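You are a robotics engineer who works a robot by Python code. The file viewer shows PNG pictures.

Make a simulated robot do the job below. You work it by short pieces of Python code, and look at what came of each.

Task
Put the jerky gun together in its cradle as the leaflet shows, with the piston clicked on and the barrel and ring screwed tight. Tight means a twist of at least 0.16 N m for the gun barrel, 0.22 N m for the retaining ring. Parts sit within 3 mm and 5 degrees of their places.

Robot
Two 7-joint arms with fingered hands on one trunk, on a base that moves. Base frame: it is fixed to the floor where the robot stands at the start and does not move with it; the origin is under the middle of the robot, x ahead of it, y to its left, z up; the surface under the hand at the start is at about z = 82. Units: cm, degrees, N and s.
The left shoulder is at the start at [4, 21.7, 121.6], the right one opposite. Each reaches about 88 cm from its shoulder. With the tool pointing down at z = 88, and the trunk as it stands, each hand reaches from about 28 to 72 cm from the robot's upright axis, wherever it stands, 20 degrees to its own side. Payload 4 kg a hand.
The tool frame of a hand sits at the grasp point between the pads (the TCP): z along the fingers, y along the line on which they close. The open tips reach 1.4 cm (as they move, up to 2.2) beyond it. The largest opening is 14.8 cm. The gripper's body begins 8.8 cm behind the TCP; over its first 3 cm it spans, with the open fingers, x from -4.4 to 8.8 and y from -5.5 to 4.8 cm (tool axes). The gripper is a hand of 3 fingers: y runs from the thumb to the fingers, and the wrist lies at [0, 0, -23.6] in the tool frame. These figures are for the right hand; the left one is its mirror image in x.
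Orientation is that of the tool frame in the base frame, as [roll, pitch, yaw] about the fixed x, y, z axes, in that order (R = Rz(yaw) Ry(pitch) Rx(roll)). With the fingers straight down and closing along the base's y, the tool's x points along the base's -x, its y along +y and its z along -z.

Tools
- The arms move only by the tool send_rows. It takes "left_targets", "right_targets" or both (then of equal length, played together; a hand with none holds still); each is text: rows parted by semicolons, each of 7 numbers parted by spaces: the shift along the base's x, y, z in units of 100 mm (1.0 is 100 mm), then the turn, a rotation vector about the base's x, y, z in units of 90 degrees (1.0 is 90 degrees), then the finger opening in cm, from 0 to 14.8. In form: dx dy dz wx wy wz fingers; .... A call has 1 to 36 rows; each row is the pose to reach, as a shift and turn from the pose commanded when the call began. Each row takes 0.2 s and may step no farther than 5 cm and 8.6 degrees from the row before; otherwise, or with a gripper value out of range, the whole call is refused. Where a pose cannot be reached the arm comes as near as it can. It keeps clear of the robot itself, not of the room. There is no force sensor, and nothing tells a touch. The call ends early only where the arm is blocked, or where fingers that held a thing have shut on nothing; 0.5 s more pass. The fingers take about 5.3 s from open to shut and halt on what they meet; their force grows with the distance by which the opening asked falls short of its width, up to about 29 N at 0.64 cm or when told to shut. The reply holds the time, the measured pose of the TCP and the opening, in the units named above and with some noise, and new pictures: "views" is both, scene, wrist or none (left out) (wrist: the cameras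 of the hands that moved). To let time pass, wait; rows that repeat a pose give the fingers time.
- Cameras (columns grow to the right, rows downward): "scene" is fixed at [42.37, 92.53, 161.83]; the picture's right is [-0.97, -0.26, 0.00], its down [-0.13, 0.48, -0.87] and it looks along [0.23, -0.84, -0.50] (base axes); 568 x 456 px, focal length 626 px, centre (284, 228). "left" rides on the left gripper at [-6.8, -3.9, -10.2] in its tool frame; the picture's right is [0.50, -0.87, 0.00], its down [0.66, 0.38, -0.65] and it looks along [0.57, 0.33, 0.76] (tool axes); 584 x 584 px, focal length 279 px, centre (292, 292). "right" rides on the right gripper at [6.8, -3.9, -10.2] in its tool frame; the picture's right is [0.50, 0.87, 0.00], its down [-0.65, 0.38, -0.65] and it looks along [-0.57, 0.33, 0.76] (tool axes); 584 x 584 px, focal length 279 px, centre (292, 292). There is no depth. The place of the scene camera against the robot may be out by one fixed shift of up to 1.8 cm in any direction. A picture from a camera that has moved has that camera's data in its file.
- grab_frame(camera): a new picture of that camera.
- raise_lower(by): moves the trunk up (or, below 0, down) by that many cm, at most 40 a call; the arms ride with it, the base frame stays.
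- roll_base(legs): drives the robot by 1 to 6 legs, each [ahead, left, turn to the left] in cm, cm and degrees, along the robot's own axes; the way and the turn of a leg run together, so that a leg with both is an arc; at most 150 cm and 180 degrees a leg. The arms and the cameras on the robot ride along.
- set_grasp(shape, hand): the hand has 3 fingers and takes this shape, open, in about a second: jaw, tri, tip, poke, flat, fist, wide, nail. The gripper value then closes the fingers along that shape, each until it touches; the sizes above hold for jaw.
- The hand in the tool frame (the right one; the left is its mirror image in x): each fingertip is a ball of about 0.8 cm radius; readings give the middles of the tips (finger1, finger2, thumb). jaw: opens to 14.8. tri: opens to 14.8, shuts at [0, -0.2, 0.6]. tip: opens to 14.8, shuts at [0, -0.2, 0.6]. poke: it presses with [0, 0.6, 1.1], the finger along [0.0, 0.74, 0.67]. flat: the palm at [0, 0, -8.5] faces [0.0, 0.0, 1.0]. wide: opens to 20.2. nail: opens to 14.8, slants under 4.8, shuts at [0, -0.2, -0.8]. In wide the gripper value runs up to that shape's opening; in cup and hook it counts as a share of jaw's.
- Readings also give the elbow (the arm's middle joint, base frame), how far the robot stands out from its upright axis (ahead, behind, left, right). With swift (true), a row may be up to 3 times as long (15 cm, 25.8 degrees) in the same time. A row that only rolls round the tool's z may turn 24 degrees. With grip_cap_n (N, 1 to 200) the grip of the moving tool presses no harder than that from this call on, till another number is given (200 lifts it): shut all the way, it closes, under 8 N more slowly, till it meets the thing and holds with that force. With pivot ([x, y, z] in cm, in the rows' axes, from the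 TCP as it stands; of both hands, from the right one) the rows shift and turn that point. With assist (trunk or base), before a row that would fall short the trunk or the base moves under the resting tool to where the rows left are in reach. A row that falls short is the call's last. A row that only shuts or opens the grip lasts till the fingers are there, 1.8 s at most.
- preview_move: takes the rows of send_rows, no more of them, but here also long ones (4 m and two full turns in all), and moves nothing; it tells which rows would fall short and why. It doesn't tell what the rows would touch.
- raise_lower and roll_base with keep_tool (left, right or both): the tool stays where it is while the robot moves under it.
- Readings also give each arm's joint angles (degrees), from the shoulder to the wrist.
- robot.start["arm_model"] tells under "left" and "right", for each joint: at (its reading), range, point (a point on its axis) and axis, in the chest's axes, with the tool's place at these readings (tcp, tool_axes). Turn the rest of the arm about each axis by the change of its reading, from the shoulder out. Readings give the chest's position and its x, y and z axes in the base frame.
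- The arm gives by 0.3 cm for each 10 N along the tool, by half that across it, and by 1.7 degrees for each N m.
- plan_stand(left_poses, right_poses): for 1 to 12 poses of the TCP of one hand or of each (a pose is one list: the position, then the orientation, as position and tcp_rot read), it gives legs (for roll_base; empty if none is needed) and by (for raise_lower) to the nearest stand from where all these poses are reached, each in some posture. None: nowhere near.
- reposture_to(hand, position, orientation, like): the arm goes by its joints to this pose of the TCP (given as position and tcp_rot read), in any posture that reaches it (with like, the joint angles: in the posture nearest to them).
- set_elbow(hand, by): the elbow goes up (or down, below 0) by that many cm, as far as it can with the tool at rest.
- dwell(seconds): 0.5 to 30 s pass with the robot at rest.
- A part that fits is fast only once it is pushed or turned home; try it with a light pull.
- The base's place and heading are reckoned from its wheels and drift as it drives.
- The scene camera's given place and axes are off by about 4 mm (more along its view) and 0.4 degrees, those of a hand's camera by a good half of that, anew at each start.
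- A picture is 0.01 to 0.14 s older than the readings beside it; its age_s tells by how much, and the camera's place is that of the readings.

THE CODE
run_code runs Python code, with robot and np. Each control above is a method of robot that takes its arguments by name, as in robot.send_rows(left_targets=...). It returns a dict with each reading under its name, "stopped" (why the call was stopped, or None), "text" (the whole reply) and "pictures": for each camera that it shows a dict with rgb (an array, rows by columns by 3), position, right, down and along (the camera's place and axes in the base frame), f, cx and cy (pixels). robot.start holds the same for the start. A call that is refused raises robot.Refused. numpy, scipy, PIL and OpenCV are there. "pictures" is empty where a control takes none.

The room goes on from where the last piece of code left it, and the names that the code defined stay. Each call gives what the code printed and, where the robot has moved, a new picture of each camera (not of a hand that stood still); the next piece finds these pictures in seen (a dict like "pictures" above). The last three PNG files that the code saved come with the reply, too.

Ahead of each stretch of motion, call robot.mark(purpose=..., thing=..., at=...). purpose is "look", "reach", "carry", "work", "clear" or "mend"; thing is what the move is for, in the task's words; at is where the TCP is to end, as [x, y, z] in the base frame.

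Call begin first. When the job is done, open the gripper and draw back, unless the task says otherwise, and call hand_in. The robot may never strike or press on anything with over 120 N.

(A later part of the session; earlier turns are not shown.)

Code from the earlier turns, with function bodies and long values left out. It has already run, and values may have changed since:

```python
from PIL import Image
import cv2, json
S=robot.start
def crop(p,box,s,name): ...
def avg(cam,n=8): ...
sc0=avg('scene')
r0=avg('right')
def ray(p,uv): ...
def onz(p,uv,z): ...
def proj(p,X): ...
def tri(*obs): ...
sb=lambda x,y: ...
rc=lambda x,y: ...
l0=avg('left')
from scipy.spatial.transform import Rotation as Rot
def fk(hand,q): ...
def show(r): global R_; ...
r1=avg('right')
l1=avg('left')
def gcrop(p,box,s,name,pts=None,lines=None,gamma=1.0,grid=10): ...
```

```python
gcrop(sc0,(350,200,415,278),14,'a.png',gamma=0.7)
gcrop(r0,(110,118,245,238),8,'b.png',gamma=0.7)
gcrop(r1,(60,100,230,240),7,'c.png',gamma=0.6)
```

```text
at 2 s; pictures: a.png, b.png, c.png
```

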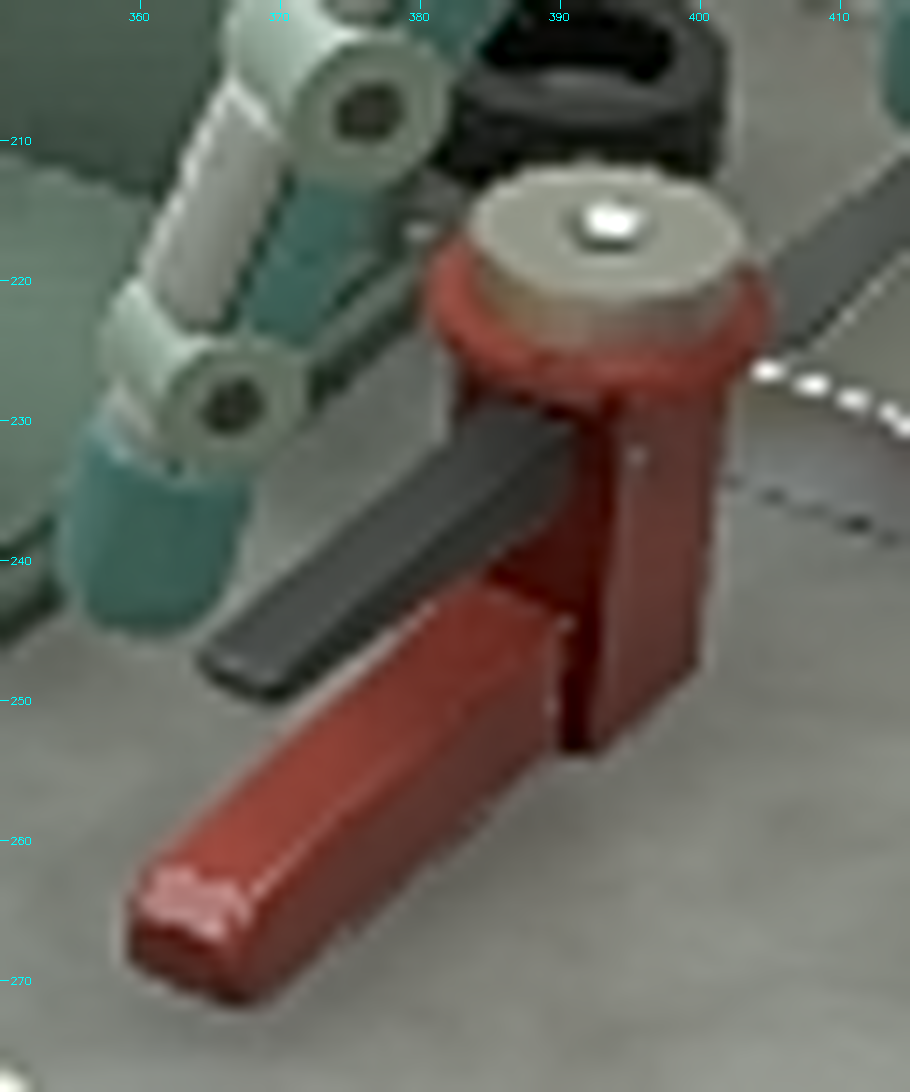

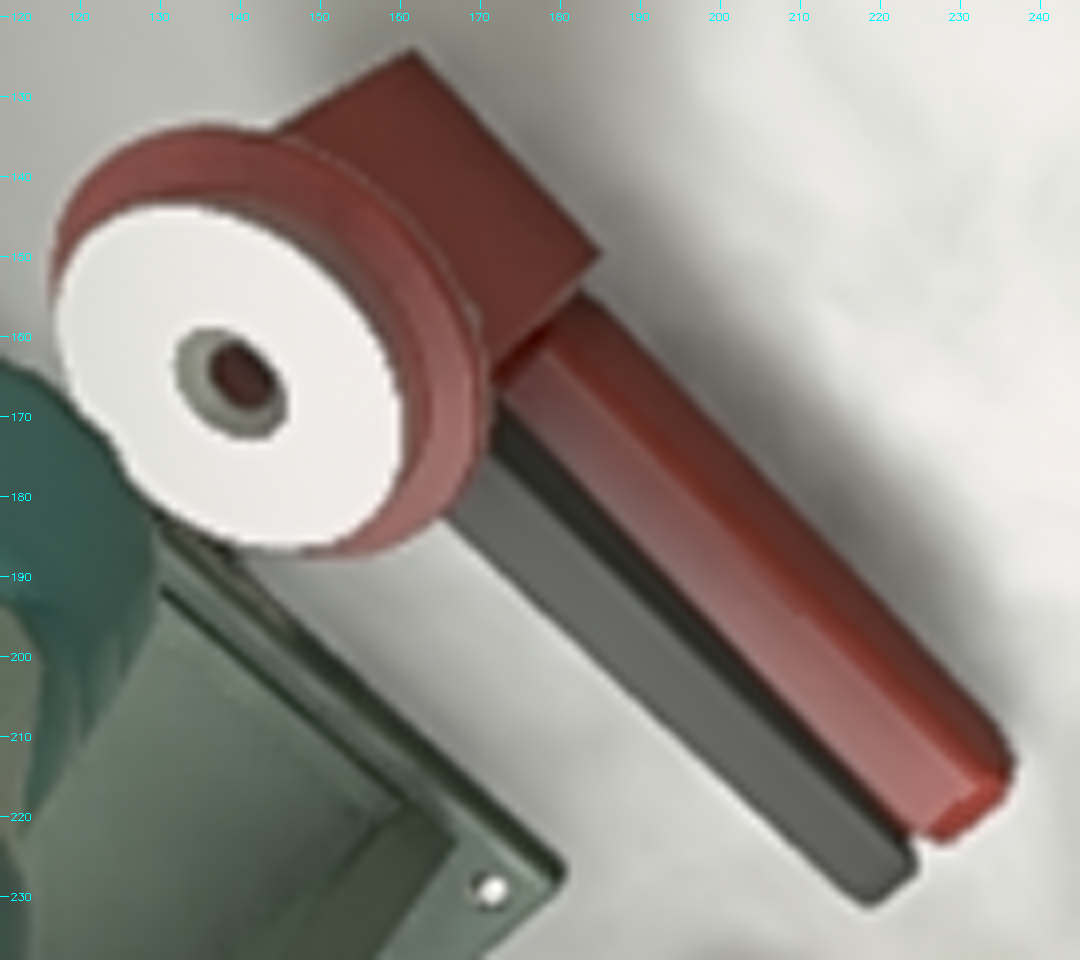

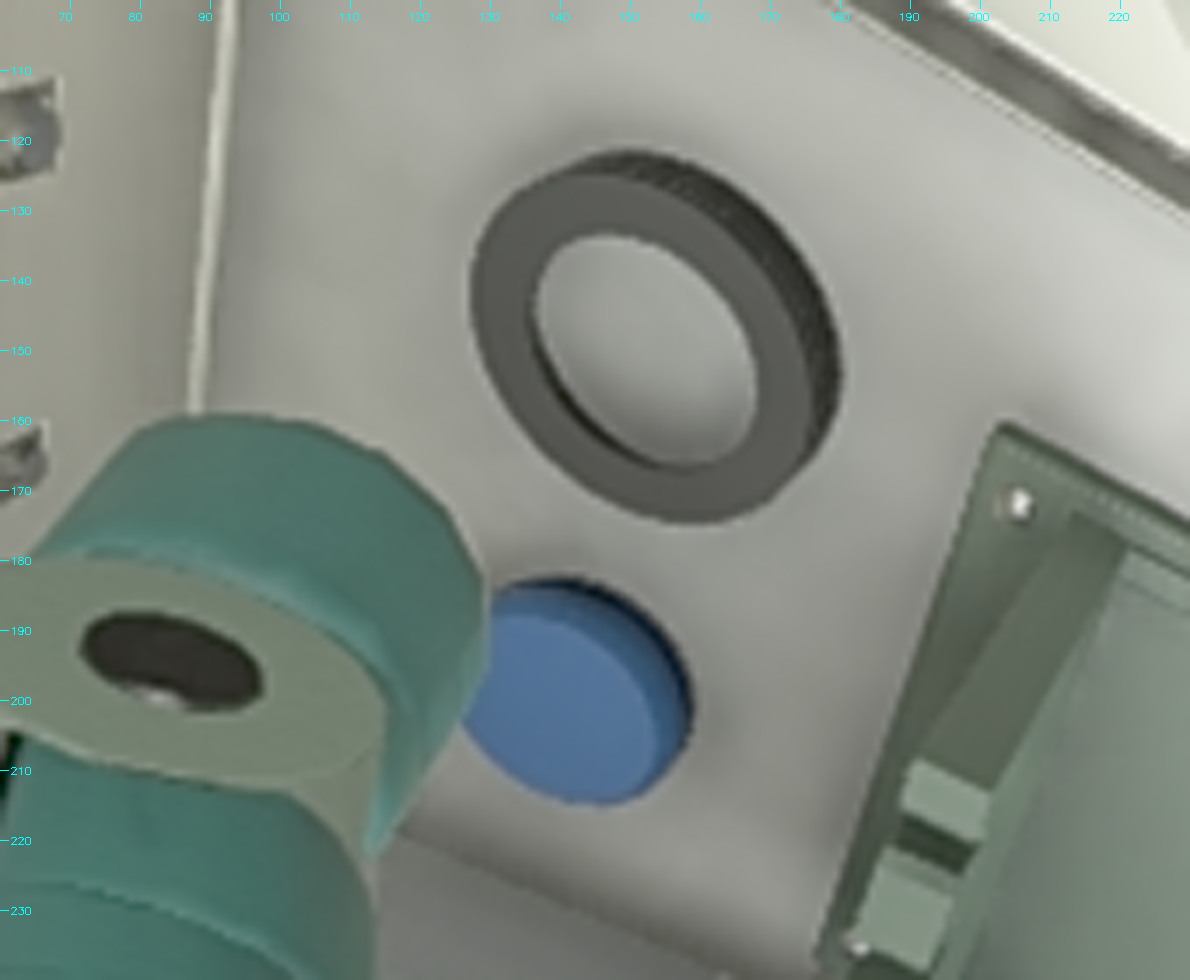

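```python
from scipy.optimize import least_squares
V={'sc':('scene',sc0),'r0':('right',r0),'r1':('right',r1),'l1':('left',l1)}
OBS={}
def add(v,box,**k):
    x0,y0,s=box
    for n,(x,y) in k.items(): OBS[(v,n)]=(x0+x/s,y0+y/s)
add('sc',(292,268,12),sA=(988,377),sB=(468,861),sC=(140,703),tFL=(197,404),tFR=(415,228),tNL=(483,533),tNR=(692,352),fF=(663,119),fN=(871,206))
add('r0',(258,212,9),sA=(430,151),sD=(146,342),sB=(877,707),tFL=(650,1011),tFR=(473,834),tNL=(887,895),tNR=(722,701),fF=(278,553),fN=(477,432))
add('l1',(255,95,8),sC=(148,668),sD=(977,168),sA=(1094,529),tFL=(191,790),tFR=(510,605),tNR=(645,882),fF=(905,393),fN=(990,640))
add('r1',(270,115,6),sD=(936,603),g1=(288,701),fF=(1127,702),bh=(224,329),bc1=(171,84))
add('sc',(350,200,14),bh=(608,229),bc1=(697,668),bc2=(595,757),g2=(420,232))
add('r0',(110,118,8),bh=(231,383),bc1=(413,48),bc2=(603,254),g1=(491,890))
add('sc',(130,160,4),g1=(839,346),h1=(569,906),h2=(316,764),ot=(487,561),bt=(647,288),p1=(671,846),p2=(386,688),p3=(499,999))
add('r0',(100,100,3),h1=(854,707),h2=(680,780),ot=(599,753),bt=(497,809),p1=(831,654),p2=(627,749),p3=(901,741))
add('r1',(60,100,7),g2=(1015,503)); add('r0',(0,0,4),g2=(184,487))
add('l1',(0,0,4),h1=(854,988),h2=(588,686),ot=(810,550),bt=(1130,447),p1=(978,946),p2=(686,570),p3=(771,1059))
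def adj(p,d):
    # d: shift (cm) and turn (deg) in the camera's axes
    M=np.array([p['right'],p['down'],p['along']]).T
    u,_,vt=np.linalg.svd(M);M=u@vt
    M2=M@Rot.from_rotvec(np.radians(d[3:6])).as_matrix()
    q=dict(p);q['position']=np.array(p['position'])+M@d[:3];q['right'],q['down'],q['along']=M2.T
    return q
CAL={c:np.zeros(6) for c in['scene','right','left']}
def BA(verbose=True):
    global CAL,LM,VC
    names=sorted({n for v,n in OBS if sum(1 for a,b in OBS if b==n)>1})
    vs=[v for v in V if V[v][0]!='scene']
    X0=[tri(*[(V[v][1],uv) for (v,m),uv in OBS.items() if m==n])[0] for n in names]
    def unpack(x):
        cal={c:x[6*i:6*i+6] for i,c in enumerate(['scene','right','left'])}
        dv={v:x[18+6*i:24+6*i] for i,v in enumerate(vs)}
        L=dict(zip(names,x[18+6*len(vs):].reshape(-1,3)))
        cams={v:adj(V[v][1],cal[V[v][0]]+dv.get(v,0)) for v in V}
        return cal,dv,L,cams
    keys=[k for k in OBS if k[1] in names]
    def res(x):
        cal,dv,L,cams=unpack(x);r=[]
        for k in keys: r.append((proj(cams[k[0]],L[k[1]])-OBS[k])/0.35)
        r.append(cal['scene']/[1.2,1.2,1.4,.4,.4,.4])
        for c in['right','left']: r.append(cal[c]/[.2,.2,.3,.25,.25,.25])
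        for v in vs: r.append(dv[v]/([.4,.4,.4,.4,.4,.4] if v=='r0' else [.04,.04,.04,.08,.08,.08]))
        z=[L[n][2] for n in['sA','sB','sC','sD']];r.append((np.array(z)-np.mean(z))/0.02)
        z=[L[n][2] for n in['h1','h2','p1','p2','p3']];r.append((np.array(z)-np.mean(z))/0.03)
        r.append([(L['g1'][2]-L['g2'][2])/0.02])
        return np.concatenate(r)
    s=least_squares(res,np.concatenate([np.zeros(18+6*len(vs)),np.ravel(X0)]),loss='soft_l1',f_scale=2)
    CAL,dv,LM,VC=unpack(s.x)
    e=s.fun[:2*len(keys)].reshape(-1,2)*0.35
    print('rms px',np.sqrt((e**2).mean()).round(3),'worst',[(keys[i],e[i].round(1).tolist()) for i in np.argsort(-np.linalg.norm(e,axis=1))[:4]])
    for c in CAL: print(c,CAL[c].round(2))
    if verbose:
        for v in dv: print(v,dv[v].round(2))
        for n in LM: print(n,LM[n].round(2))
BA()
```

```text
rms px 0.171 worst [(('sc', 'p1'), [0.2, -0.8]), (('r0', 'tFL'), [-0.5, -0.3]), (('l1', 'tFL'), [-0.4, 0.3]), (('r0', 'bt'), [0.3, 0.3])]
scene [ 1.05  1.69  0.73 -0.23 -0.02 -0.26]
right [ 0.05 -0.01  0.12 -0.03 -0.19  0.02]
left [-0.    0.01 -0.24 -0.03  0.07  0.01]
r0 [ 0.37 -0.1   0.09  0.    0.23 -0.27]
r1 [-0.    0.    0.   -0.   -0.03  0.01]
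l1 [-0.    0.   -0.   -0.    0.01  0.  ]
bc1 [ 47.47 -35.25  81.96]
bc2 [ 48.83 -31.77  82.14]
bh [ 49.65 -34.14  90.64]
bt [67.16 -9.41 97.82]
fF [ 56.12 -11.75  87.52]
fN [ 52.28 -10.12  87.54]
g1 [ 60.88 -30.25  83.05]
g2 [ 53.91 -47.18  83.05]
h1 [63.72 16.59 82.4 ]
h2 [77.51 10.87 82.37]
ot [72.57  0.11 87.11]
p1 [60.43 11.54 82.35]
p2 [76.17  4.95 82.38]
p3 [65.   22.44 82.39]
sA [ 50.26 -12.15  82.98]
sB [56.35  2.52 82.98]
sC [62.2   0.13 82.97]
sD [ 56.16 -14.59  82.98]
tFL [61.45 -0.4  88.7 ]
tFR [59.18 -5.91 88.7 ]
tNL [56.54  1.67 88.73]
tNR [54.29 -3.86 88.64]
at 2 s; pictures: none, as the robot has not moved
```

```python
from scipy.ndimage import map_coordinates, gaussian_filter1d
def ortho(p,c,half,name=None,ang=0,ppc=60,gamma=1.0,circ=()):
    a=np.radians(ang);e1=np.array([np.cos(a),np.sin(a),0]);e2=np.array([-np.sin(a),np.cos(a),0])
    hx,hy=half if hasattr(half,'__len__') else (half,half)
    xs=(np.arange(int(2*hx*ppc))+.5)/ppc-hx;ys=hy-(np.arange(int(2*hy*ppc))+.5)/ppc
    X=np.array(c)+xs[None,:,None]*e1+ys[:,None,None]*e2
    u=(proj(p,X)-0.5).astype(np.float32)
    im=(255*(np.clip(p['rgb'],0,255)/255)**gamma).astype(np.float32)
    o=np.clip(cv2.remap(im,u[...,0],u[...,1],cv2.INTER_CUBIC),0,255).astype(np.uint8).copy()
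    for i in range(-int(hx),int(hx)+1):
        for j in range(-int(hy),int(hy)+1):
            cv2.drawMarker(o,(int((i+hx)*ppc),int((hy-j)*ppc)),(255,0,255),cv2.MARKER_CROSS,16 if i==j==0 else 4,1)
    for r in circ: cv2.circle(o,(int(hx*ppc),int(hy*ppc)),int(round(r*ppc)),(0,255,0),1,cv2.LINE_AA)
    if name: Image.fromarray(o).save(name)
    return o
def circle(c,r,R=np.eye(3),n=72):
    t=np.linspace(0,2*np.pi,n+1);return np.array(c)+r*(np.outer(np.cos(t),R[:,0])+np.outer(np.sin(t),R[:,1]))
def fitc(p,c,r,sign,w=0.3,arcs=((0,360),),ch=None,R=np.eye(3),fixr=False,pr=True):
    # circle in the plane through c; sign=+1: brighter outside
    g=p['rgb'].astype(float)@np.array(ch if ch is not None else [1/3]*3)
    c=np.array(c,float)
    for it in range(2):
        t=np.radians(np.concatenate([np.arange(a,b,2.) for a,b in arcs]));rs=np.linspace(r-w,r+w,61)
        D=np.outer(np.cos(t),R[:,0])+np.outer(np.sin(t),R[:,1])
        u=proj(p,c+D[:,None,:]*rs[None,:,None])-0.5
        I=map_coordinates(g,[u[...,1],u[...,0]],order=3,mode='nearest')
        G=sign*gaussian_filter1d(I,2,axis=1,order=1);k=G.argmax(1);m=G.max(1)
        ok=(k>1)&(k<59)&(m>0.3*np.median(m))
        P=np.c_[np.cos(t),np.sin(t)][ok]*rs[k[ok],None]
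        s=least_squares(lambda x:np.linalg.norm(P-x[:2],axis=1)-(r if fixr else x[2]),[0,0,r],loss='cauchy',f_scale=0.03)
        c=c+s.x[0]*R[:,0]+s.x[1]*R[:,1];r=s.x[2];w=max(w*0.6,0.1)
    if pr: print('  circle',c.round(3),'r',round(r,3),'med err',np.median(abs(s.fun)).round(3),'n',ok.sum())
    return c,r
def save(name,*ims):
    h=max(i.shape[0] for i in ims)
    Image.fromarray(np.hstack([np.pad(i,((0,h-i.shape[0]),(0,4),(0,0))) for i in ims])).save(name)
for v in['r0','r1']:
    fitc(VC[v],LM['bh'],2.1,-1,ch=[0,.5,.5]); fitc(VC[v],LM['bh'],0.65,1,w=.2)
PC=np.mean([LM[n] for n in['tFL','tFR','tNL','tNR']],0);print(PC)
save('a.png',ortho(VC['l1'],PC,4,ang=67.5,ppc=70),ortho(VC['r0'],PC,4,ang=67.5,ppc=70))
print('trigger tip',tri((VC['r1'],(270+667/6,115+560/6)),(VC['l1'],(310+802/5,292/5)),(VC['r0'],(110+890/8,118+888/8))))
print('handle tip',tri((VC['l1'],(310+700/5,302/5)),(VC['r0'],(110+955/8,118+802/8))))
c=LM['bh']
L=[circle(c,2.08),circle(c-[0,0,1.0],2.6),circle(c-[0,0,1.6],2.6)]
save('b.png',gcrop(VC['sc'],(370,205,415,260),12,None,lines=L,gamma=.7),gcrop(VC['r0'],(110,118,190,198),8,None,lines=L,gamma=.7))
```

```text
circle [ 49.66  -34.107  90.643] r 2.194 med err 0.012 n 180
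  circle [ 49.673 -34.12   90.643] r 0.719 med err 0.012 n 180
  circle [ 49.683 -34.164  90.643] r 2.211 med err 0.012 n 180
  circle [ 49.684 -34.151  90.643] r 0.723 med err 0.016 n 180
[57.86392813 -2.12564179 88.69010568]
trigger tip (array([ 53.96, -23.64,  87.92]), [0.01, 0.01, 0.02])
handle tip (array([ 54.05, -23.19,  84.02]), [0.04, 0.04])
at 2 s; pictures: a.png, b.png
```

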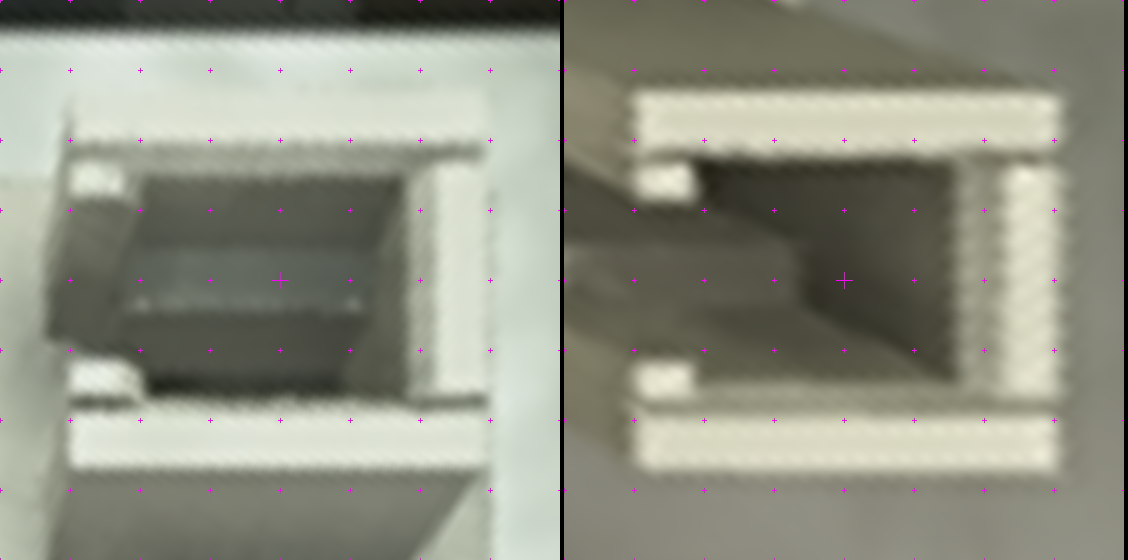

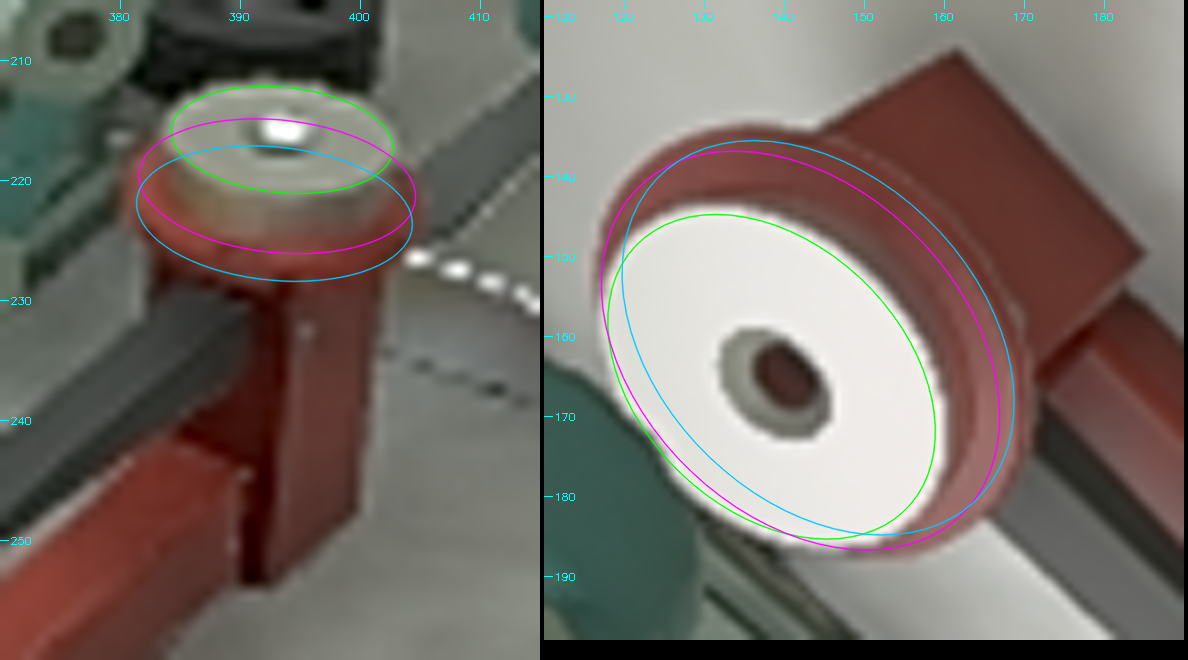

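```python
U=np.array([np.cos(np.radians(-22.5)),np.sin(np.radians(-22.5)),0]);Vv=np.array([-U[1],U[0],0]);Z=np.array([0,0,1.])
uv=lambda X:np.round([np.dot(X,U),np.dot(X,Vv),X[2]],2)
def pose(h,r=None):
    r=r or R_
    return np.array(r[h+'_position'],float),Rot.from_euler('xyz',r[h+'_tcp_rot'],degrees=True)
def Rdown(yaw): return Rot.from_euler('xyz',[180,0,yaw],degrees=True)
def ease(s,a=0.3):
    s=np.clip(s,0,1);v=1/(1-a)
    return np.where(s<a,v*s*s/(2*a),np.where(s>1-a,1-v*(1-s)**2/(2*a),v*(s-a/2)))
W={'left':14.8,'right':14.8}
def rows(h,n,segs=(),yaw=None,tilt=None,w=None):
    # segs: (row0,row1,shift); yaw:(row0,row1,deg[,ramp]); tilt: small rotvec (deg) put on after the yaw; w:(row0,row1,opening)
    out=[]
    for i in range(1,n+1):
        d=sum((np.array(x,float)*ease((i-a)/(b-a)) for a,b,x in segs),np.zeros(3))
        R=Rot.identity()
        if yaw is not None: R=Rot.from_rotvec([0,0,np.radians(yaw[2])*float(ease((i-yaw[0])/(yaw[1]-yaw[0]),yaw[3] if len(yaw)>3 else 0.15))])
        if tilt is not None: R=Rot.from_rotvec(np.radians(tilt)*i/n)*R
        ww=W[h] if w is None else W[h]+(w[2]-W[h])*np.clip((i-w[0])/(w[1]-w[0]),0,1)
        out.append(np.r_[d/10,R.as_rotvec()/(np.pi/2),ww])
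    return np.array(out)
def level(h,dyaw):
    # the small turn that makes the tool upright after a yaw of dyaw
    z=(Rot.from_euler('z',dyaw,degrees=True)*pose(h)[1]).apply([0,0,1])
    return np.degrees(np.cross(z,[0,0,-1]))
txt=lambda A:'; '.join(' '.join('%.5f'%v for v in r) for r in A)
def brief(r,hs=('left','right')):
    print('t',r['clock'],'stopped',r['stopped'],'chest',r['chest position'])
    for h in hs: print(h,r[h+'_position'],r[h+'_tcp_rot'],'w',r[h+'_width'],r[h+'_fingertips'],'q',r[h+'_joint angles'],'elb',r[h+'_elbow'])
def go(left=None,right=None,preview=False,**k):
    global R_
    a={}
    if left is not None:a['left_targets']=txt(left)
    if right is not None:a['right_targets']=txt(right)
    if preview: print(robot.preview_move(**a)['text']);return
    r=robot.send_rows(**a,**k);R_=r
    for h,A in(('left',left),('right',right)):
        if A is not None: W[h]=A[-1,6]
    brief(r,[h for h in('left','right') if h+'_targets' in a])
    ex=[l for l in r['text'].split('\n') if l.split(':')[0] not in r]
    if ex: print(ex)
    return r
hold=tri((VC['l1'],(234/4,524/4)),(VC['sc'],sb(132,644)));print('holder top',hold,uv(hold[0]))
def along_axis(p,px,xy):
    o,d=ray(p,px);t=np.dot(np.array(xy[:2])-o[:2],d[:2])/np.dot(d[:2],d[:2]);return (o+t*d).round(2)
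print('rod top',along_axis(VC['sc'],(40+563/5,70+843/5),hold[0]),'collar',along_axis(VC['sc'],(40+567/5,70+868/5),hold[0]))
X=tri((VC['sc'],(40+1153/5,70+665/5)),(VC['r1'],(317,349)));print('leaflet low corner',X,uv(X[0]))
X=tri((VC['sc'],(40+958/5,70+610/5)),(VC['r1'],(355,404)),(VC['r0'],rc(188,912)));print('leaflet pic',X,uv(X[0]))
gcrop(VC['sc'],(135,228,215,355),9,'a.png',lines=[np.array([hold[0]-5*Z,hold[0]+19*Z])])
print(uv(onz(VC['l1'],(78/4,412/4),82)))
```

```text
holder top (array([86.62, 10.15, 86.88]), [0.09, 0.09]) [76.14 42.53 86.88]
rod top [ 86.65  10.17 104.62] collar [ 86.62  10.15 103.62]
leaflet low corner (array([ 76.95, -28.13,  93.27]), [0.03, 0.03]) [81.86  3.46 93.27]
leaflet pic (array([ 83.54, -20.73,  98.89]), [0.08, 0.07, 0.02]) [85.11 12.82 98.89]
[81.57 47.42 82.  ]
at 2 s; pictures: a.png
```

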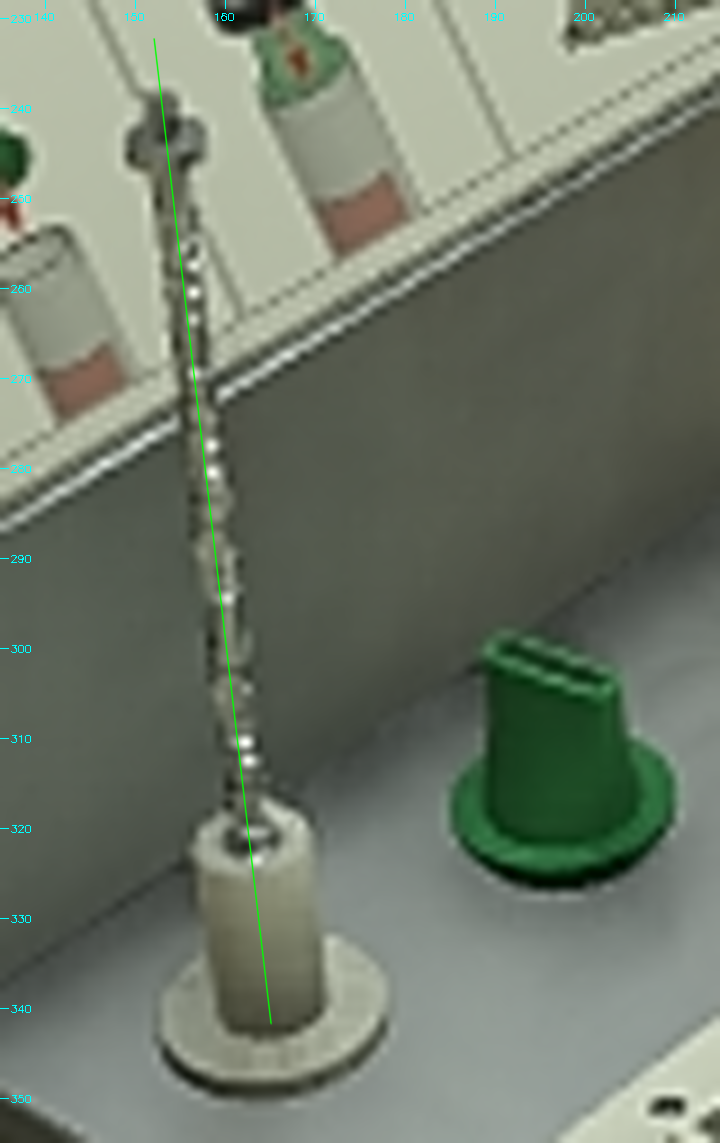

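```python
pr,_=pose('right');pl,_=pose('left')
tr=np.array([49.68,-34.16,95.0]);tl=np.array([86.6,10.15,110.0])
n=16
A=rows('right',n,[(0,12,(tr-pr)*[1,1,0]),(0,n,(tr-pr)*Z)],yaw=(0,n,0.45),tilt=level('right',0.45),w=(0,13,8.0))
B=rows('left',n,[(0,n,tl-pl)],yaw=(0,n,50),tilt=level('left',50),w=(0,n,6.0))
go(left=B,right=A,preview=True)
robot.mark(purpose="reach",thing="gun body",at=tr.tolist())
go(left=B,right=A)
r2=avg('right');l2=avg('left');sc2=avg('scene')
```

```text
every row is in reach
left fingertips at the last pose, as now bent (base frame): [[90.7, 17.1, 109.6], [78.1, 10.5, 109.6], [90.1, 2.9, 109.6]]
right fingertips at the last pose, as now bent (base frame): [[44.4, -27.5, 94.6], [57.5, -32.9, 94.6], [46.3, -41.6, 94.6]]
t 6.8 stopped None chest [19.45, -1.42, 121.58]
left [86.37, 10.15, 110.2] [-179.9, 0.3, -152.6] w 5.99 [[-3.22, 1.85, 0.65], [3.31, 1.87, 0.59], [-0.05, -3.8, 0.55]] q [108.4, 44.1, -100.1, 69.0, -120.0, 119.8, -56.5] elb [64.62, 28.48, 130.18]
right [49.38, -33.99, 95.15] [-179.6, 0.1, 158.1] w 7.97 [[4.2, 2.41, 0.63], [-4.16, 2.38, 0.55], [-0.03, -4.73, 0.65]] q [77.2, 43.9, -78.6, 123.8, -137.8, 120.3, 126.9] elb [31.06, -55.1, 115.86]
at 7 s; pictures: scene, right, left
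```

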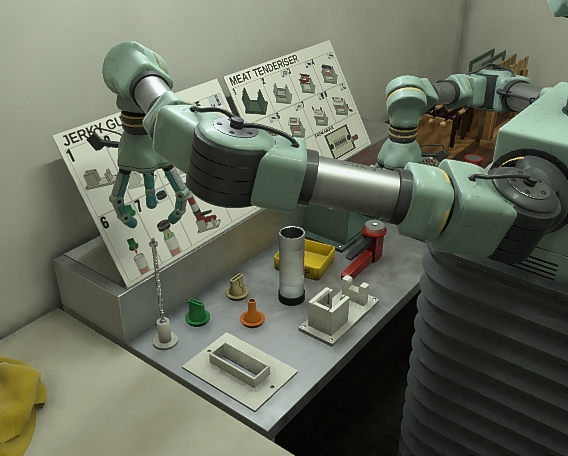

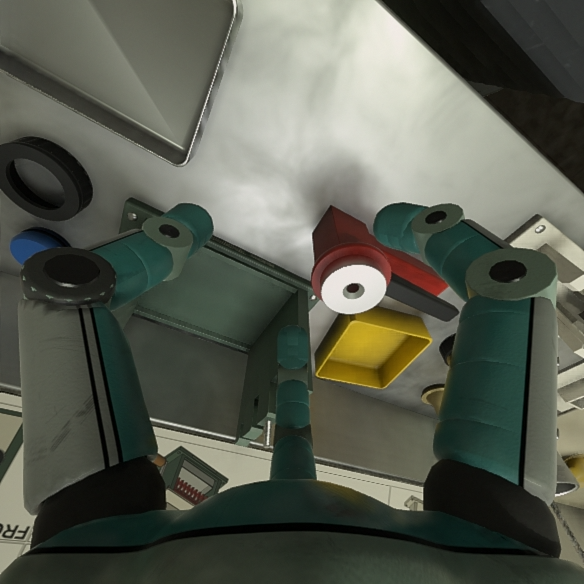

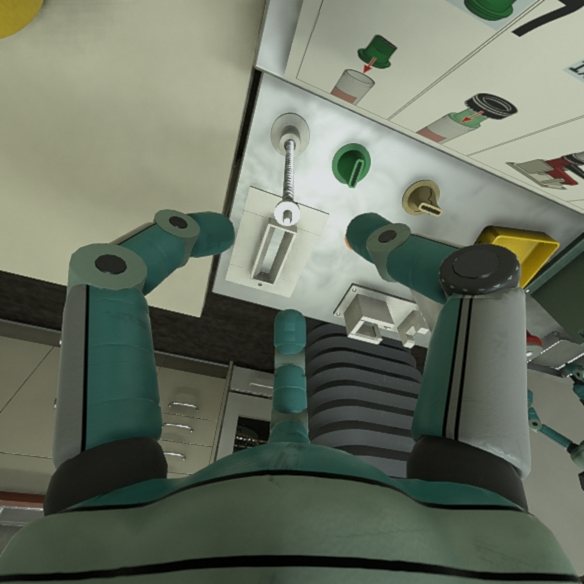

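```python
print(R_['text'])
V['r2']=('right',r2);V['l2']=('left',l2)
for h,p,r in[('right',r0,S),('right',r2,R_),('left',l0,S),('left',l2,R_)]:
    t,R=pose(h,r);print(h,R.inv().apply(p['position']-t).round(3),R.inv().apply(p['along']).round(4),R.inv().apply(p['right']).round(4))
P=[LM[n] for n in LM]
gcrop(adj(r2,CAL['right']),(290,180,584,400),4,'a.png',pts=P,gamma=.7)
gcrop(adj(l2,CAL['left']),(205,170,445,360),5,'b.png',pts=P)
gcrop(adj(sc2,CAL['scene']),(290,200,420,350),7,'c.png',pts=P)
```

```text
clock: 6.8
left_position: [86.37, 10.15, 110.2]
left_tcp_rot: [-179.9, 0.3, -152.6]
left_width: 5.99
left_shape: jaw
left_fingertips: [[-3.22, 1.85, 0.65], [3.31, 1.87, 0.59], [-0.05, -3.8, 0.55]]
left_joint angles: [108.4, 44.1, -100.1, 69.0, -120.0, 119.8, -56.5]
left_elbow: [64.62, 28.48, 130.18]
right_position: [49.38, -33.99, 95.15]
right_tcp_rot: [-179.6, 0.1, 158.1]
right_width: 7.97
right_shape: jaw
right_fingertips: [[4.2, 2.41, 0.63], [-4.16, 2.38, 0.55], [-0.03, -4.73, 0.65]]
right_joint angles: [77.2, 43.9, -78.6, 123.8, -137.8, 120.3, 126.9]
right_elbow: [31.06, -55.1, 115.86]
left joints allow a turn about the tool's z of: [120.0, -250.0]
right joints allow a turn about the tool's z of: [70.0, -320.0]
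trunk travel left (down, up): [-38.6, 11.9]
robot x, y, heading: [18.88, -1.06, -22.3]
stands out: [68.3, 27.6, 51.9, 51.7]
chest position: [19.45, -1.42, 121.58]
chest axes: [[0.9236, -0.3834, -0.0046], [0.3834, 0.9236, -0.0004], [0.0044, -0.0014, 1.0]]
right [  6.748  -3.86  -10.188] [-0.5672  0.327   0.7559] [ 4.993e-01  8.665e-01 -2.000e-04]
right [  6.779  -4.075 -10.154] [-0.5659  0.3255  0.7575] [ 4.977e-01  8.674e-01 -8.000e-04]
left [-6.988 -4.047 -9.999] [0.565  0.3268 0.7576] [ 0.5018 -0.865  -0.0011]
left [-6.76  -4.047 -9.928] [0.5665 0.3288 0.7557] [ 5.016e-01 -8.651e-01  6.000e-04]
at 7 s; pictures: a.png, b.png, c.png
```

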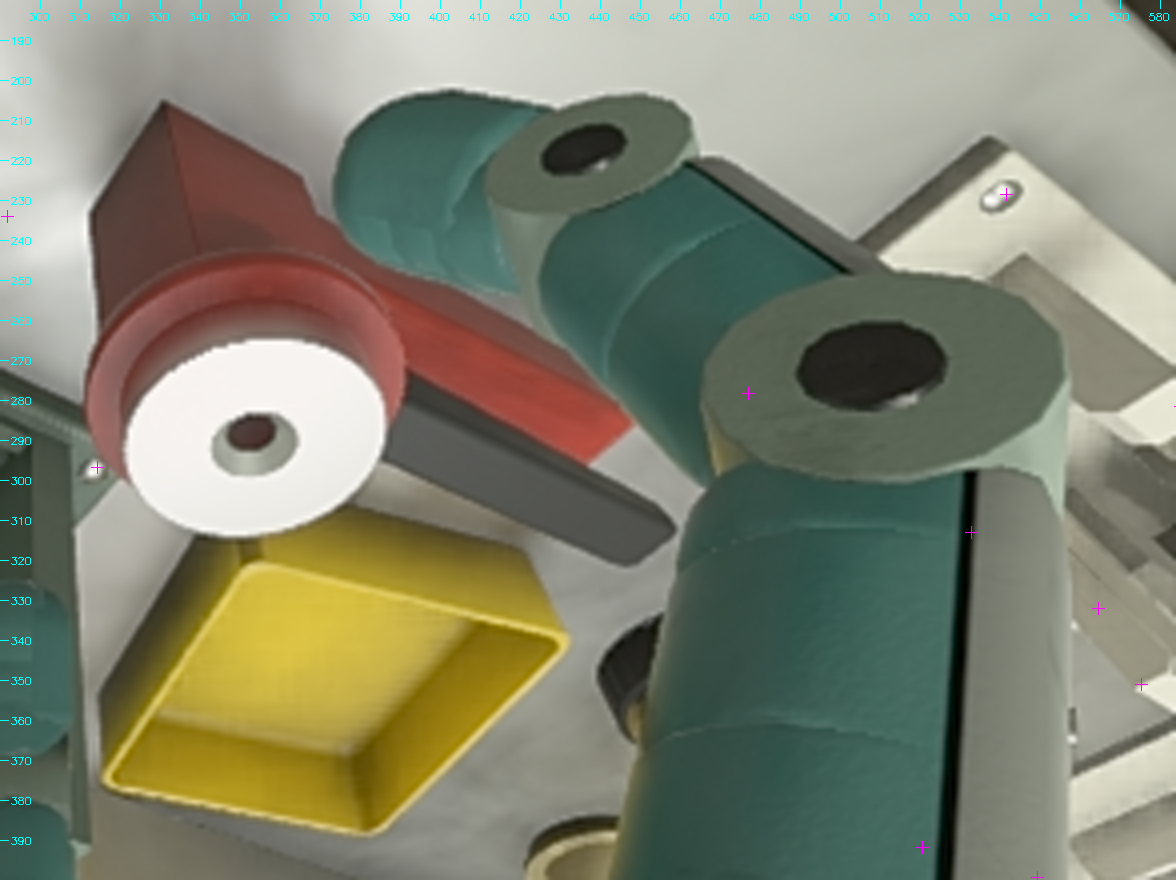

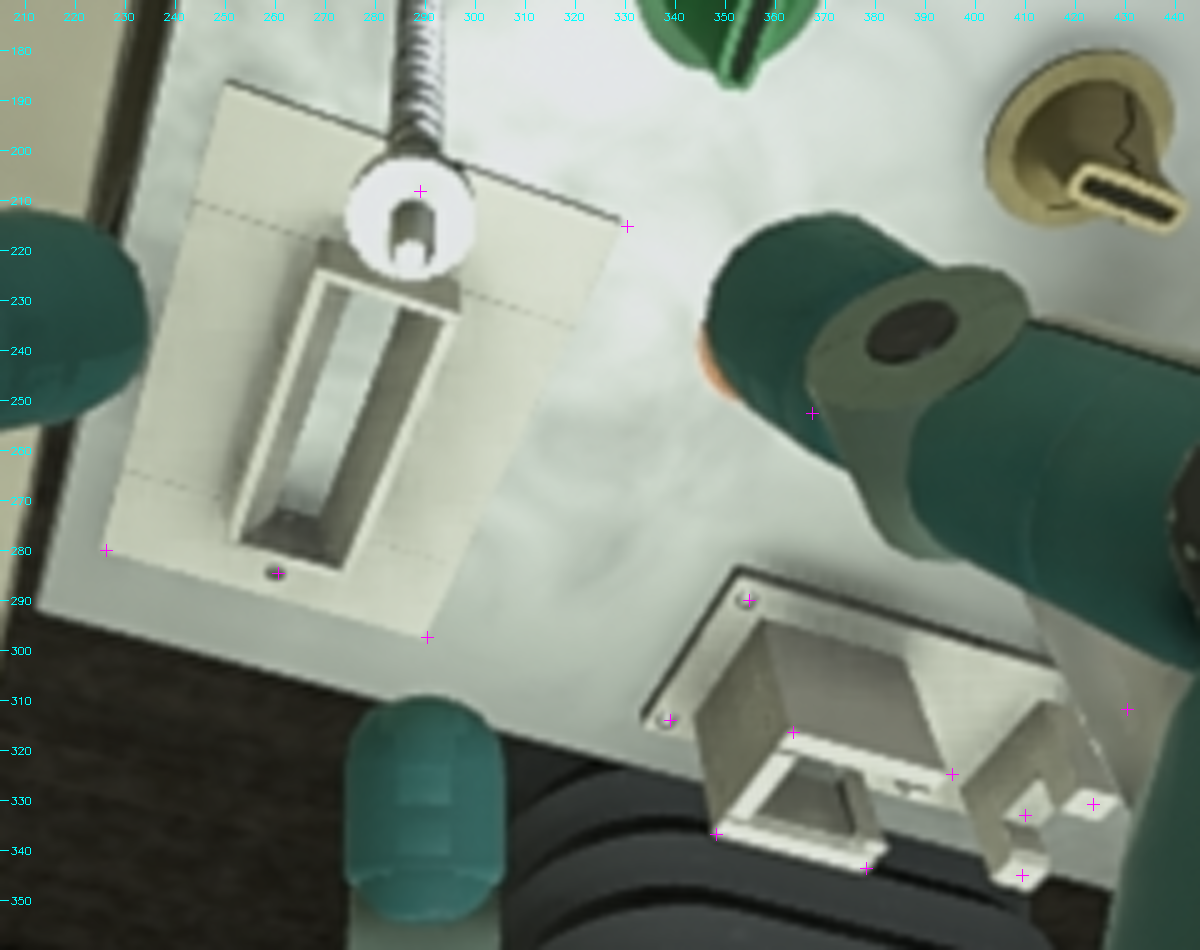

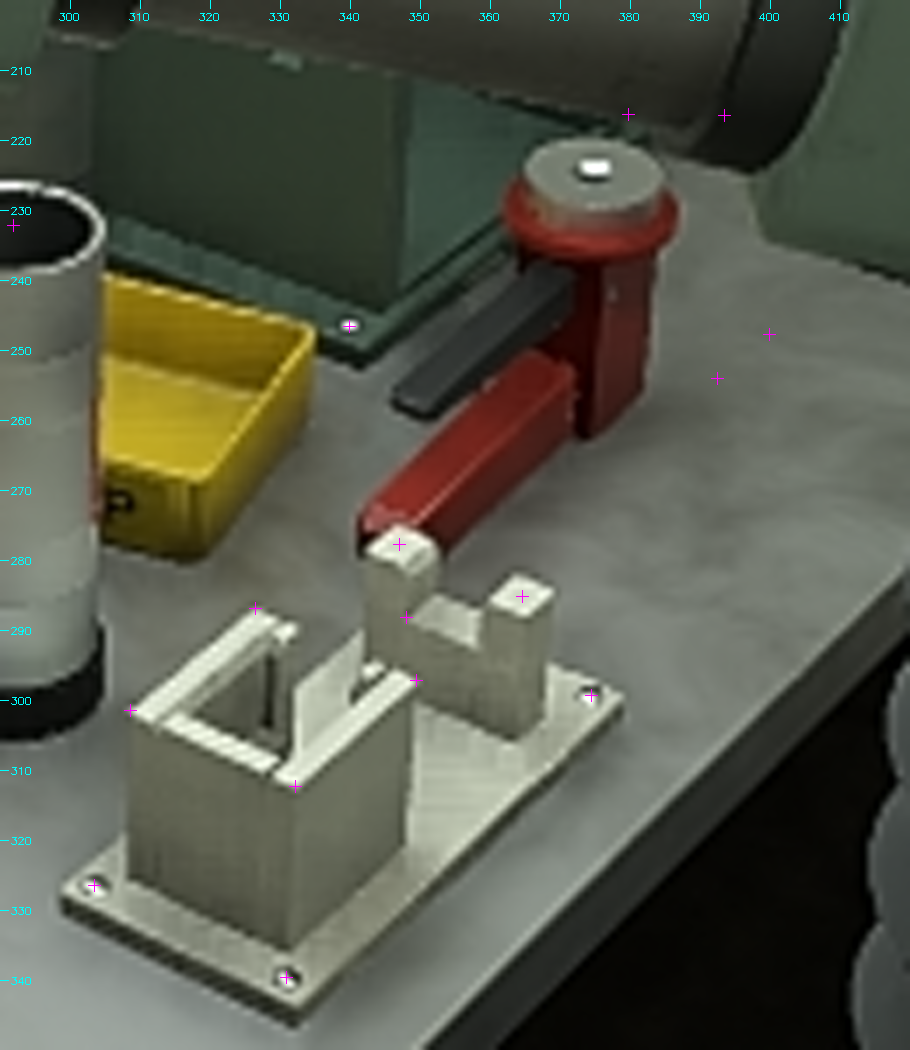

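```python
add('r2',(290,180,4),sA=(1000,196),g1=(93,469),nh=(255,443),nc1=(165,100),nt=(652,548))
add('sc',(290,200,7),nh=(594,171),nc1=(645,393),nt=(410,402))
add('l2',(205,170,5),sC=(746,600),sB=(667,720),h1=(275,573),p3=(103,550),p1=(426,638),p2=(623,223),fF=(1089,803),fN=(1019,875),tNL=(714,834))
BA()
t_=np.radians(40.86)
def mount(h):
    s=1 if h=='right' else -1
    out=np.array([s*np.cos(np.pi/6),-0.5,0]);al=-out*np.sin(t_)+Z*np.cos(t_);dn=-out*np.cos(t_)-Z*np.sin(t_)
    return out*7.83-10.17*Z,np.array([np.cross(dn,al),dn,al]).T
def toolof(h,p):
    m,M=mount(h);C=np.array([p['right'],p['down'],p['along']]).T
    R=Rot.from_matrix(C@M.T);return np.array(p['position'])-R.apply(m),R
def pose(h,r=None): return toolof(h,robot.grab_frame(camera=h)['pictures'][h])
def pp(h):
    t,R=pose(h);print(h,'tool',t.round(2),R.as_euler('xyz',degrees=True).round(2))
for v in V:
    if V[v][0]!='scene':
        t,R=toolof(*V[v]);print(v,t.round(2),R.as_euler('xyz',degrees=True).round(2))
print('asked shifts',A[-1,:3]*10,B[-1,:3]*10)
c,r=fitc(VC['r2'],LM['nh'],2.2,-1,ch=[0,.5,.5])
fitc(VC['r2'],LM['nh'],.72,1,w=.2)
for dz in[1.2,1.4,1.6,1.8]:
    print(dz,end='');fitc(VC['r2'],c-dz*Z,2.85,-1,w=.2,ch=[1,0,0],arcs=((120,315),))
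d=LM['nt']-c;print(np.degrees(np.arctan2(d[1],d[0])))
L=[circle(c,2.2),circle(c-[0,0,1.2],2.85),circle(c-[0,0,1.6],2.85)]
save('a.png',gcrop(adj(sc2,CAL['scene']),(355,215,395,265),14,None,lines=L,gamma=.7),gcrop(VC['r2'],(300,230,400,320),7,None,lines=L,gamma=.6))
ortho(VC['r2'],[c[0],c[1],88.1],(13,4),'b.png',ang=67.5,ppc=50,gamma=.7)
```

```text
rms px 0.162 worst [(('sc', 'p1'), [0.3, -0.9]), (('r0', 'tFL'), [-0.5, -0.2]), (('l1', 'tFL'), [-0.3, 0.3]), (('r0', 'bt'), [0.2, 0.3])]
scene [ 1.18  1.7   0.45 -0.23 -0.08 -0.29]
right [ 0.11 -0.09  0.07 -0.07 -0.23 -0.07]
left [-0.01  0.07 -0.26  0.02  0.13 -0.01]
r0 [ 0.32 -0.11  0.09  0.01  0.27 -0.25]
r1 [-0.02  0.01  0.   -0.03 -0.07  0.  ]
l1 [-0.01  0.   -0.   -0.   -0.01 -0.  ]
r2 [ 0.02 -0.01 -0.    0.02  0.03 -0.  ]
l2 [ 0.01  0.   -0.    0.    0.03  0.  ]
bc1 [ 47.45 -35.3   81.92]
bc2 [ 48.81 -31.81  82.09]
bh [ 49.62 -34.17  90.63]
bt [67.15 -9.4  97.79]
fF [ 56.08 -11.75  87.46]
fN [ 52.24 -10.13  87.5 ]
g1 [ 60.88 -30.29  82.99]
g2 [ 53.92 -47.25  83.  ]
h1 [63.68 16.64 82.33]
h2 [77.51 10.92 82.3 ]
nc1 [ 51.04 -30.53  81.95]
nh [ 53.2  -29.33  90.69]
nt [ 57.11 -18.77  87.89]
ot [72.57  0.14 87.06]
p1 [60.38 11.54 82.28]
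p2 [76.19  4.99 82.31]
p3 [64.96 22.49 82.32]
sA [ 50.22 -12.18  82.91]
sB [56.31  2.54 82.91]
sC [62.18  0.14 82.91]
sD [ 56.13 -14.61  82.91]
tFL [61.42 -0.39 88.65]
tFR [59.15 -5.91 88.65]
tNL [56.49  1.67 88.68]
tNR [54.25 -3.86 88.59]
r0 [ 40.11 -20.99 112.39] [ 1.7997e+02 -8.0000e-02  1.7995e+02]
r1 [ 47.92 -36.11 112.29] [179.9  -0.4 157.5]
l1 [ 64.11  -6.65 114.9 ] [179.98  -0.24 157.6 ]
r2 [ 49.3  -34.15  95.12] [-1.7959e+02 -2.0000e-02  1.5795e+02]
l2 [ 86.4   10.04 109.97] [-179.96    0.27 -152.7 ]
asked shifts [  1.64   1.95 -17.27] [22.56 16.62 -5.04]
  circle [ 53.241 -29.327  90.688] r 2.194 med err 0.007 n 180
  circle [ 53.252 -29.318  90.688] r 0.73 med err 0.008 n 180
1.2  circle [ 53.206 -29.331  89.488] r 2.784 med err 0.009 n 98
1.4  circle [ 53.355 -29.259  89.288] r 2.819 med err 0.009 n 98
1.6  circle [ 53.154 -29.392  89.088] r 2.833 med err 0.017 n 92
1.8  circle [ 53.302 -29.314  88.888] r 2.874 med err 0.017 n 93
69.88751619708499
at 7 s; pictures: a.png, b.png
```

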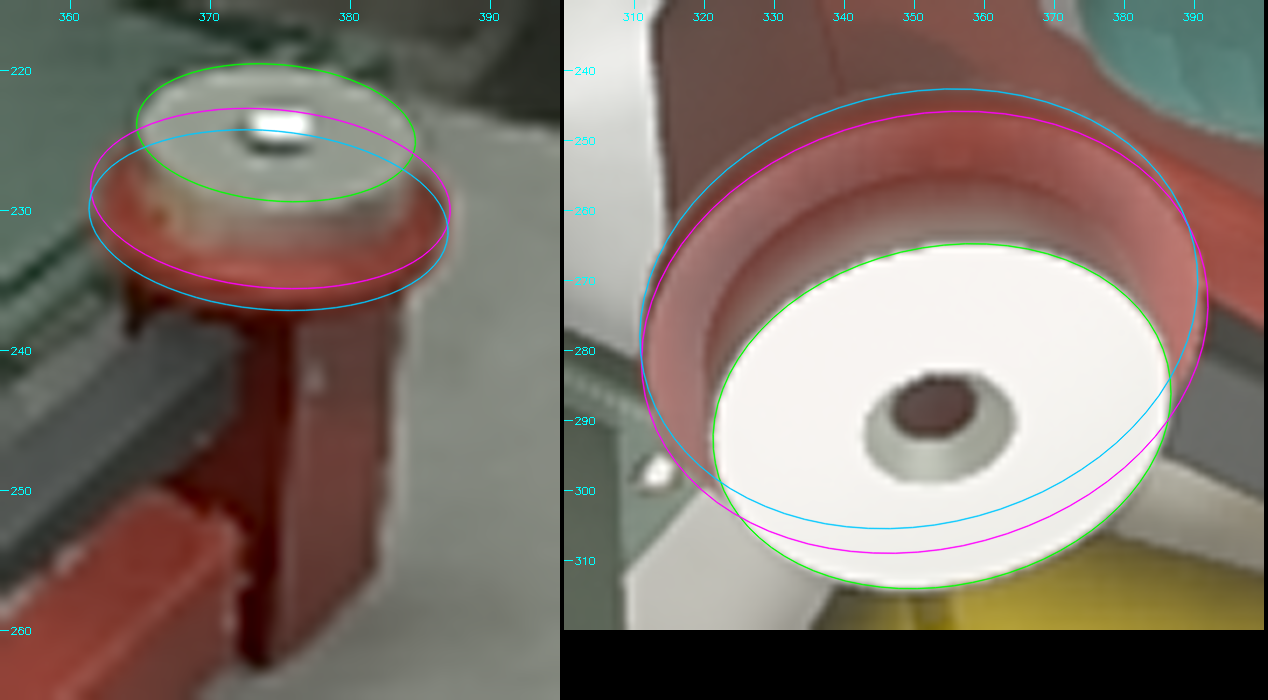

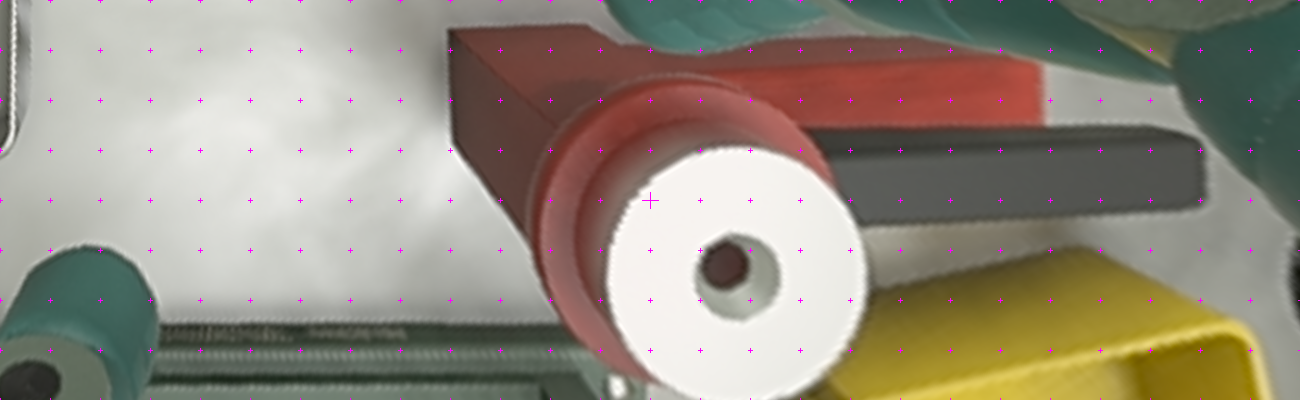

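```python
np.set_printoptions(suppress=True,linewidth=150)
print('frame wall corner',uv(onz(VC['sc'],sb(865,332),82.8)),'body',uv(c))
def yawof(h): return pose(h)[1].as_euler('xyz',degrees=True)[2]
wrap=lambda a:(a+180)%360-180
pr,_=pose('right');tr=np.array([53.24,-29.32,89.7]);dy=wrap(159.8-yawof('right'))
n=10
A=rows('right',n,[(0,5,(tr-pr)*[1,1,0]),(2,n,(tr-pr)*Z)],yaw=(0,5,dy),tilt=level('right',dy),w=(6,10,7.2))
robot.mark(purpose="reach",thing="gun body",at=tr.tolist())
go(right=A);pp('right')
def cam(h,n=6): return adj(avg(h,n),CAL[h])
r3=cam('right')
c3,_=fitc(r3,c,2.2,-1,w=.5,ch=[0,.5,.5])
```

```text
frame wall corner [67.74 -7.23 82.8 ] body [60.41 -6.72 90.69]
t 9.2 stopped None chest [19.48, -1.39, 121.58]
right [53.35, -29.22, 89.76] [179.9, 0.1, 159.6] w 7.17 [[3.87, 2.13, 0.61], [-3.83, 2.22, 0.55], [0.01, -4.44, 0.59]] q [71.9, 33.9, -81.6, 116.2, -143.3, 116.0, 129.6] elb [35.69, -51.24, 112.18]
right tool [ 53.36 -29.27  89.81] [179.78   0.14 159.56]
  circle [ 53.382 -29.323  90.688] r 2.202 med err 0.007 n 171
at 9 s; pictures: scene, right
```

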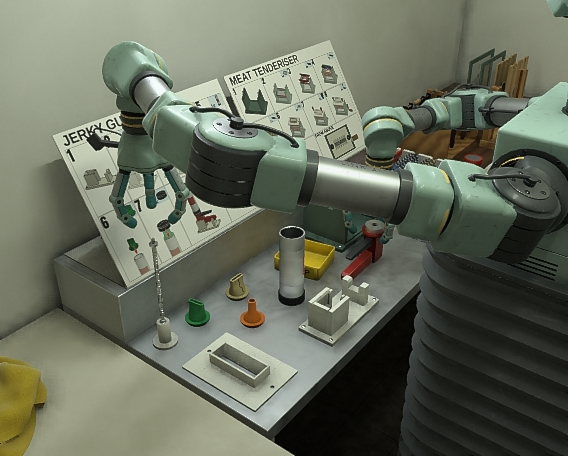

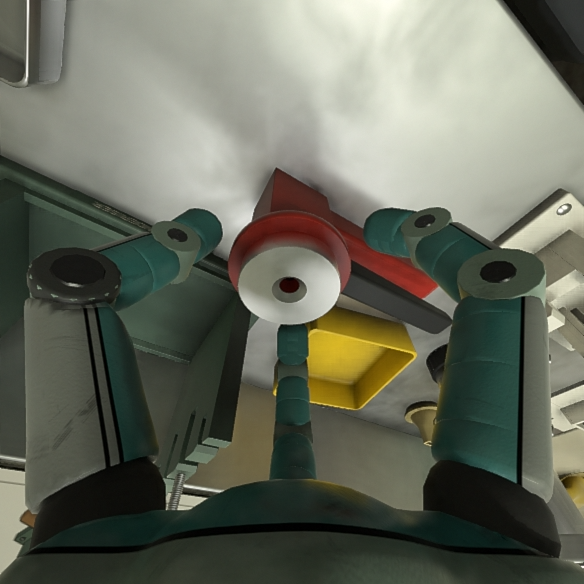

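```python
go(right=rows('right',2,w=(0,1,4.6)));pp('right')
r4=cam('right')
c4,_=fitc(r4,c,2.2,-1,w=.5,ch=[0,.5,.5])
```

```text
t 10.6 stopped None chest [19.49, -1.4, 121.58]
right [53.28, -29.16, 89.8] [179.9, 0.2, 159.6] w 5.36 [[2.85, 1.83, 0.49], [-2.59, 1.54, 0.39], [0.0, -3.32, 0.49]] q [71.8, 33.9, -81.6, 116.2, -143.4, 116.0, 129.7] elb [35.57, -51.18, 111.73]
right tool [ 53.3  -29.18  89.75] [179.77   0.25 159.71]
  circle [ 53.374 -28.994  90.688] r 2.223 med err 0.01 n 169
at 11 s; pictures: scene, right
```

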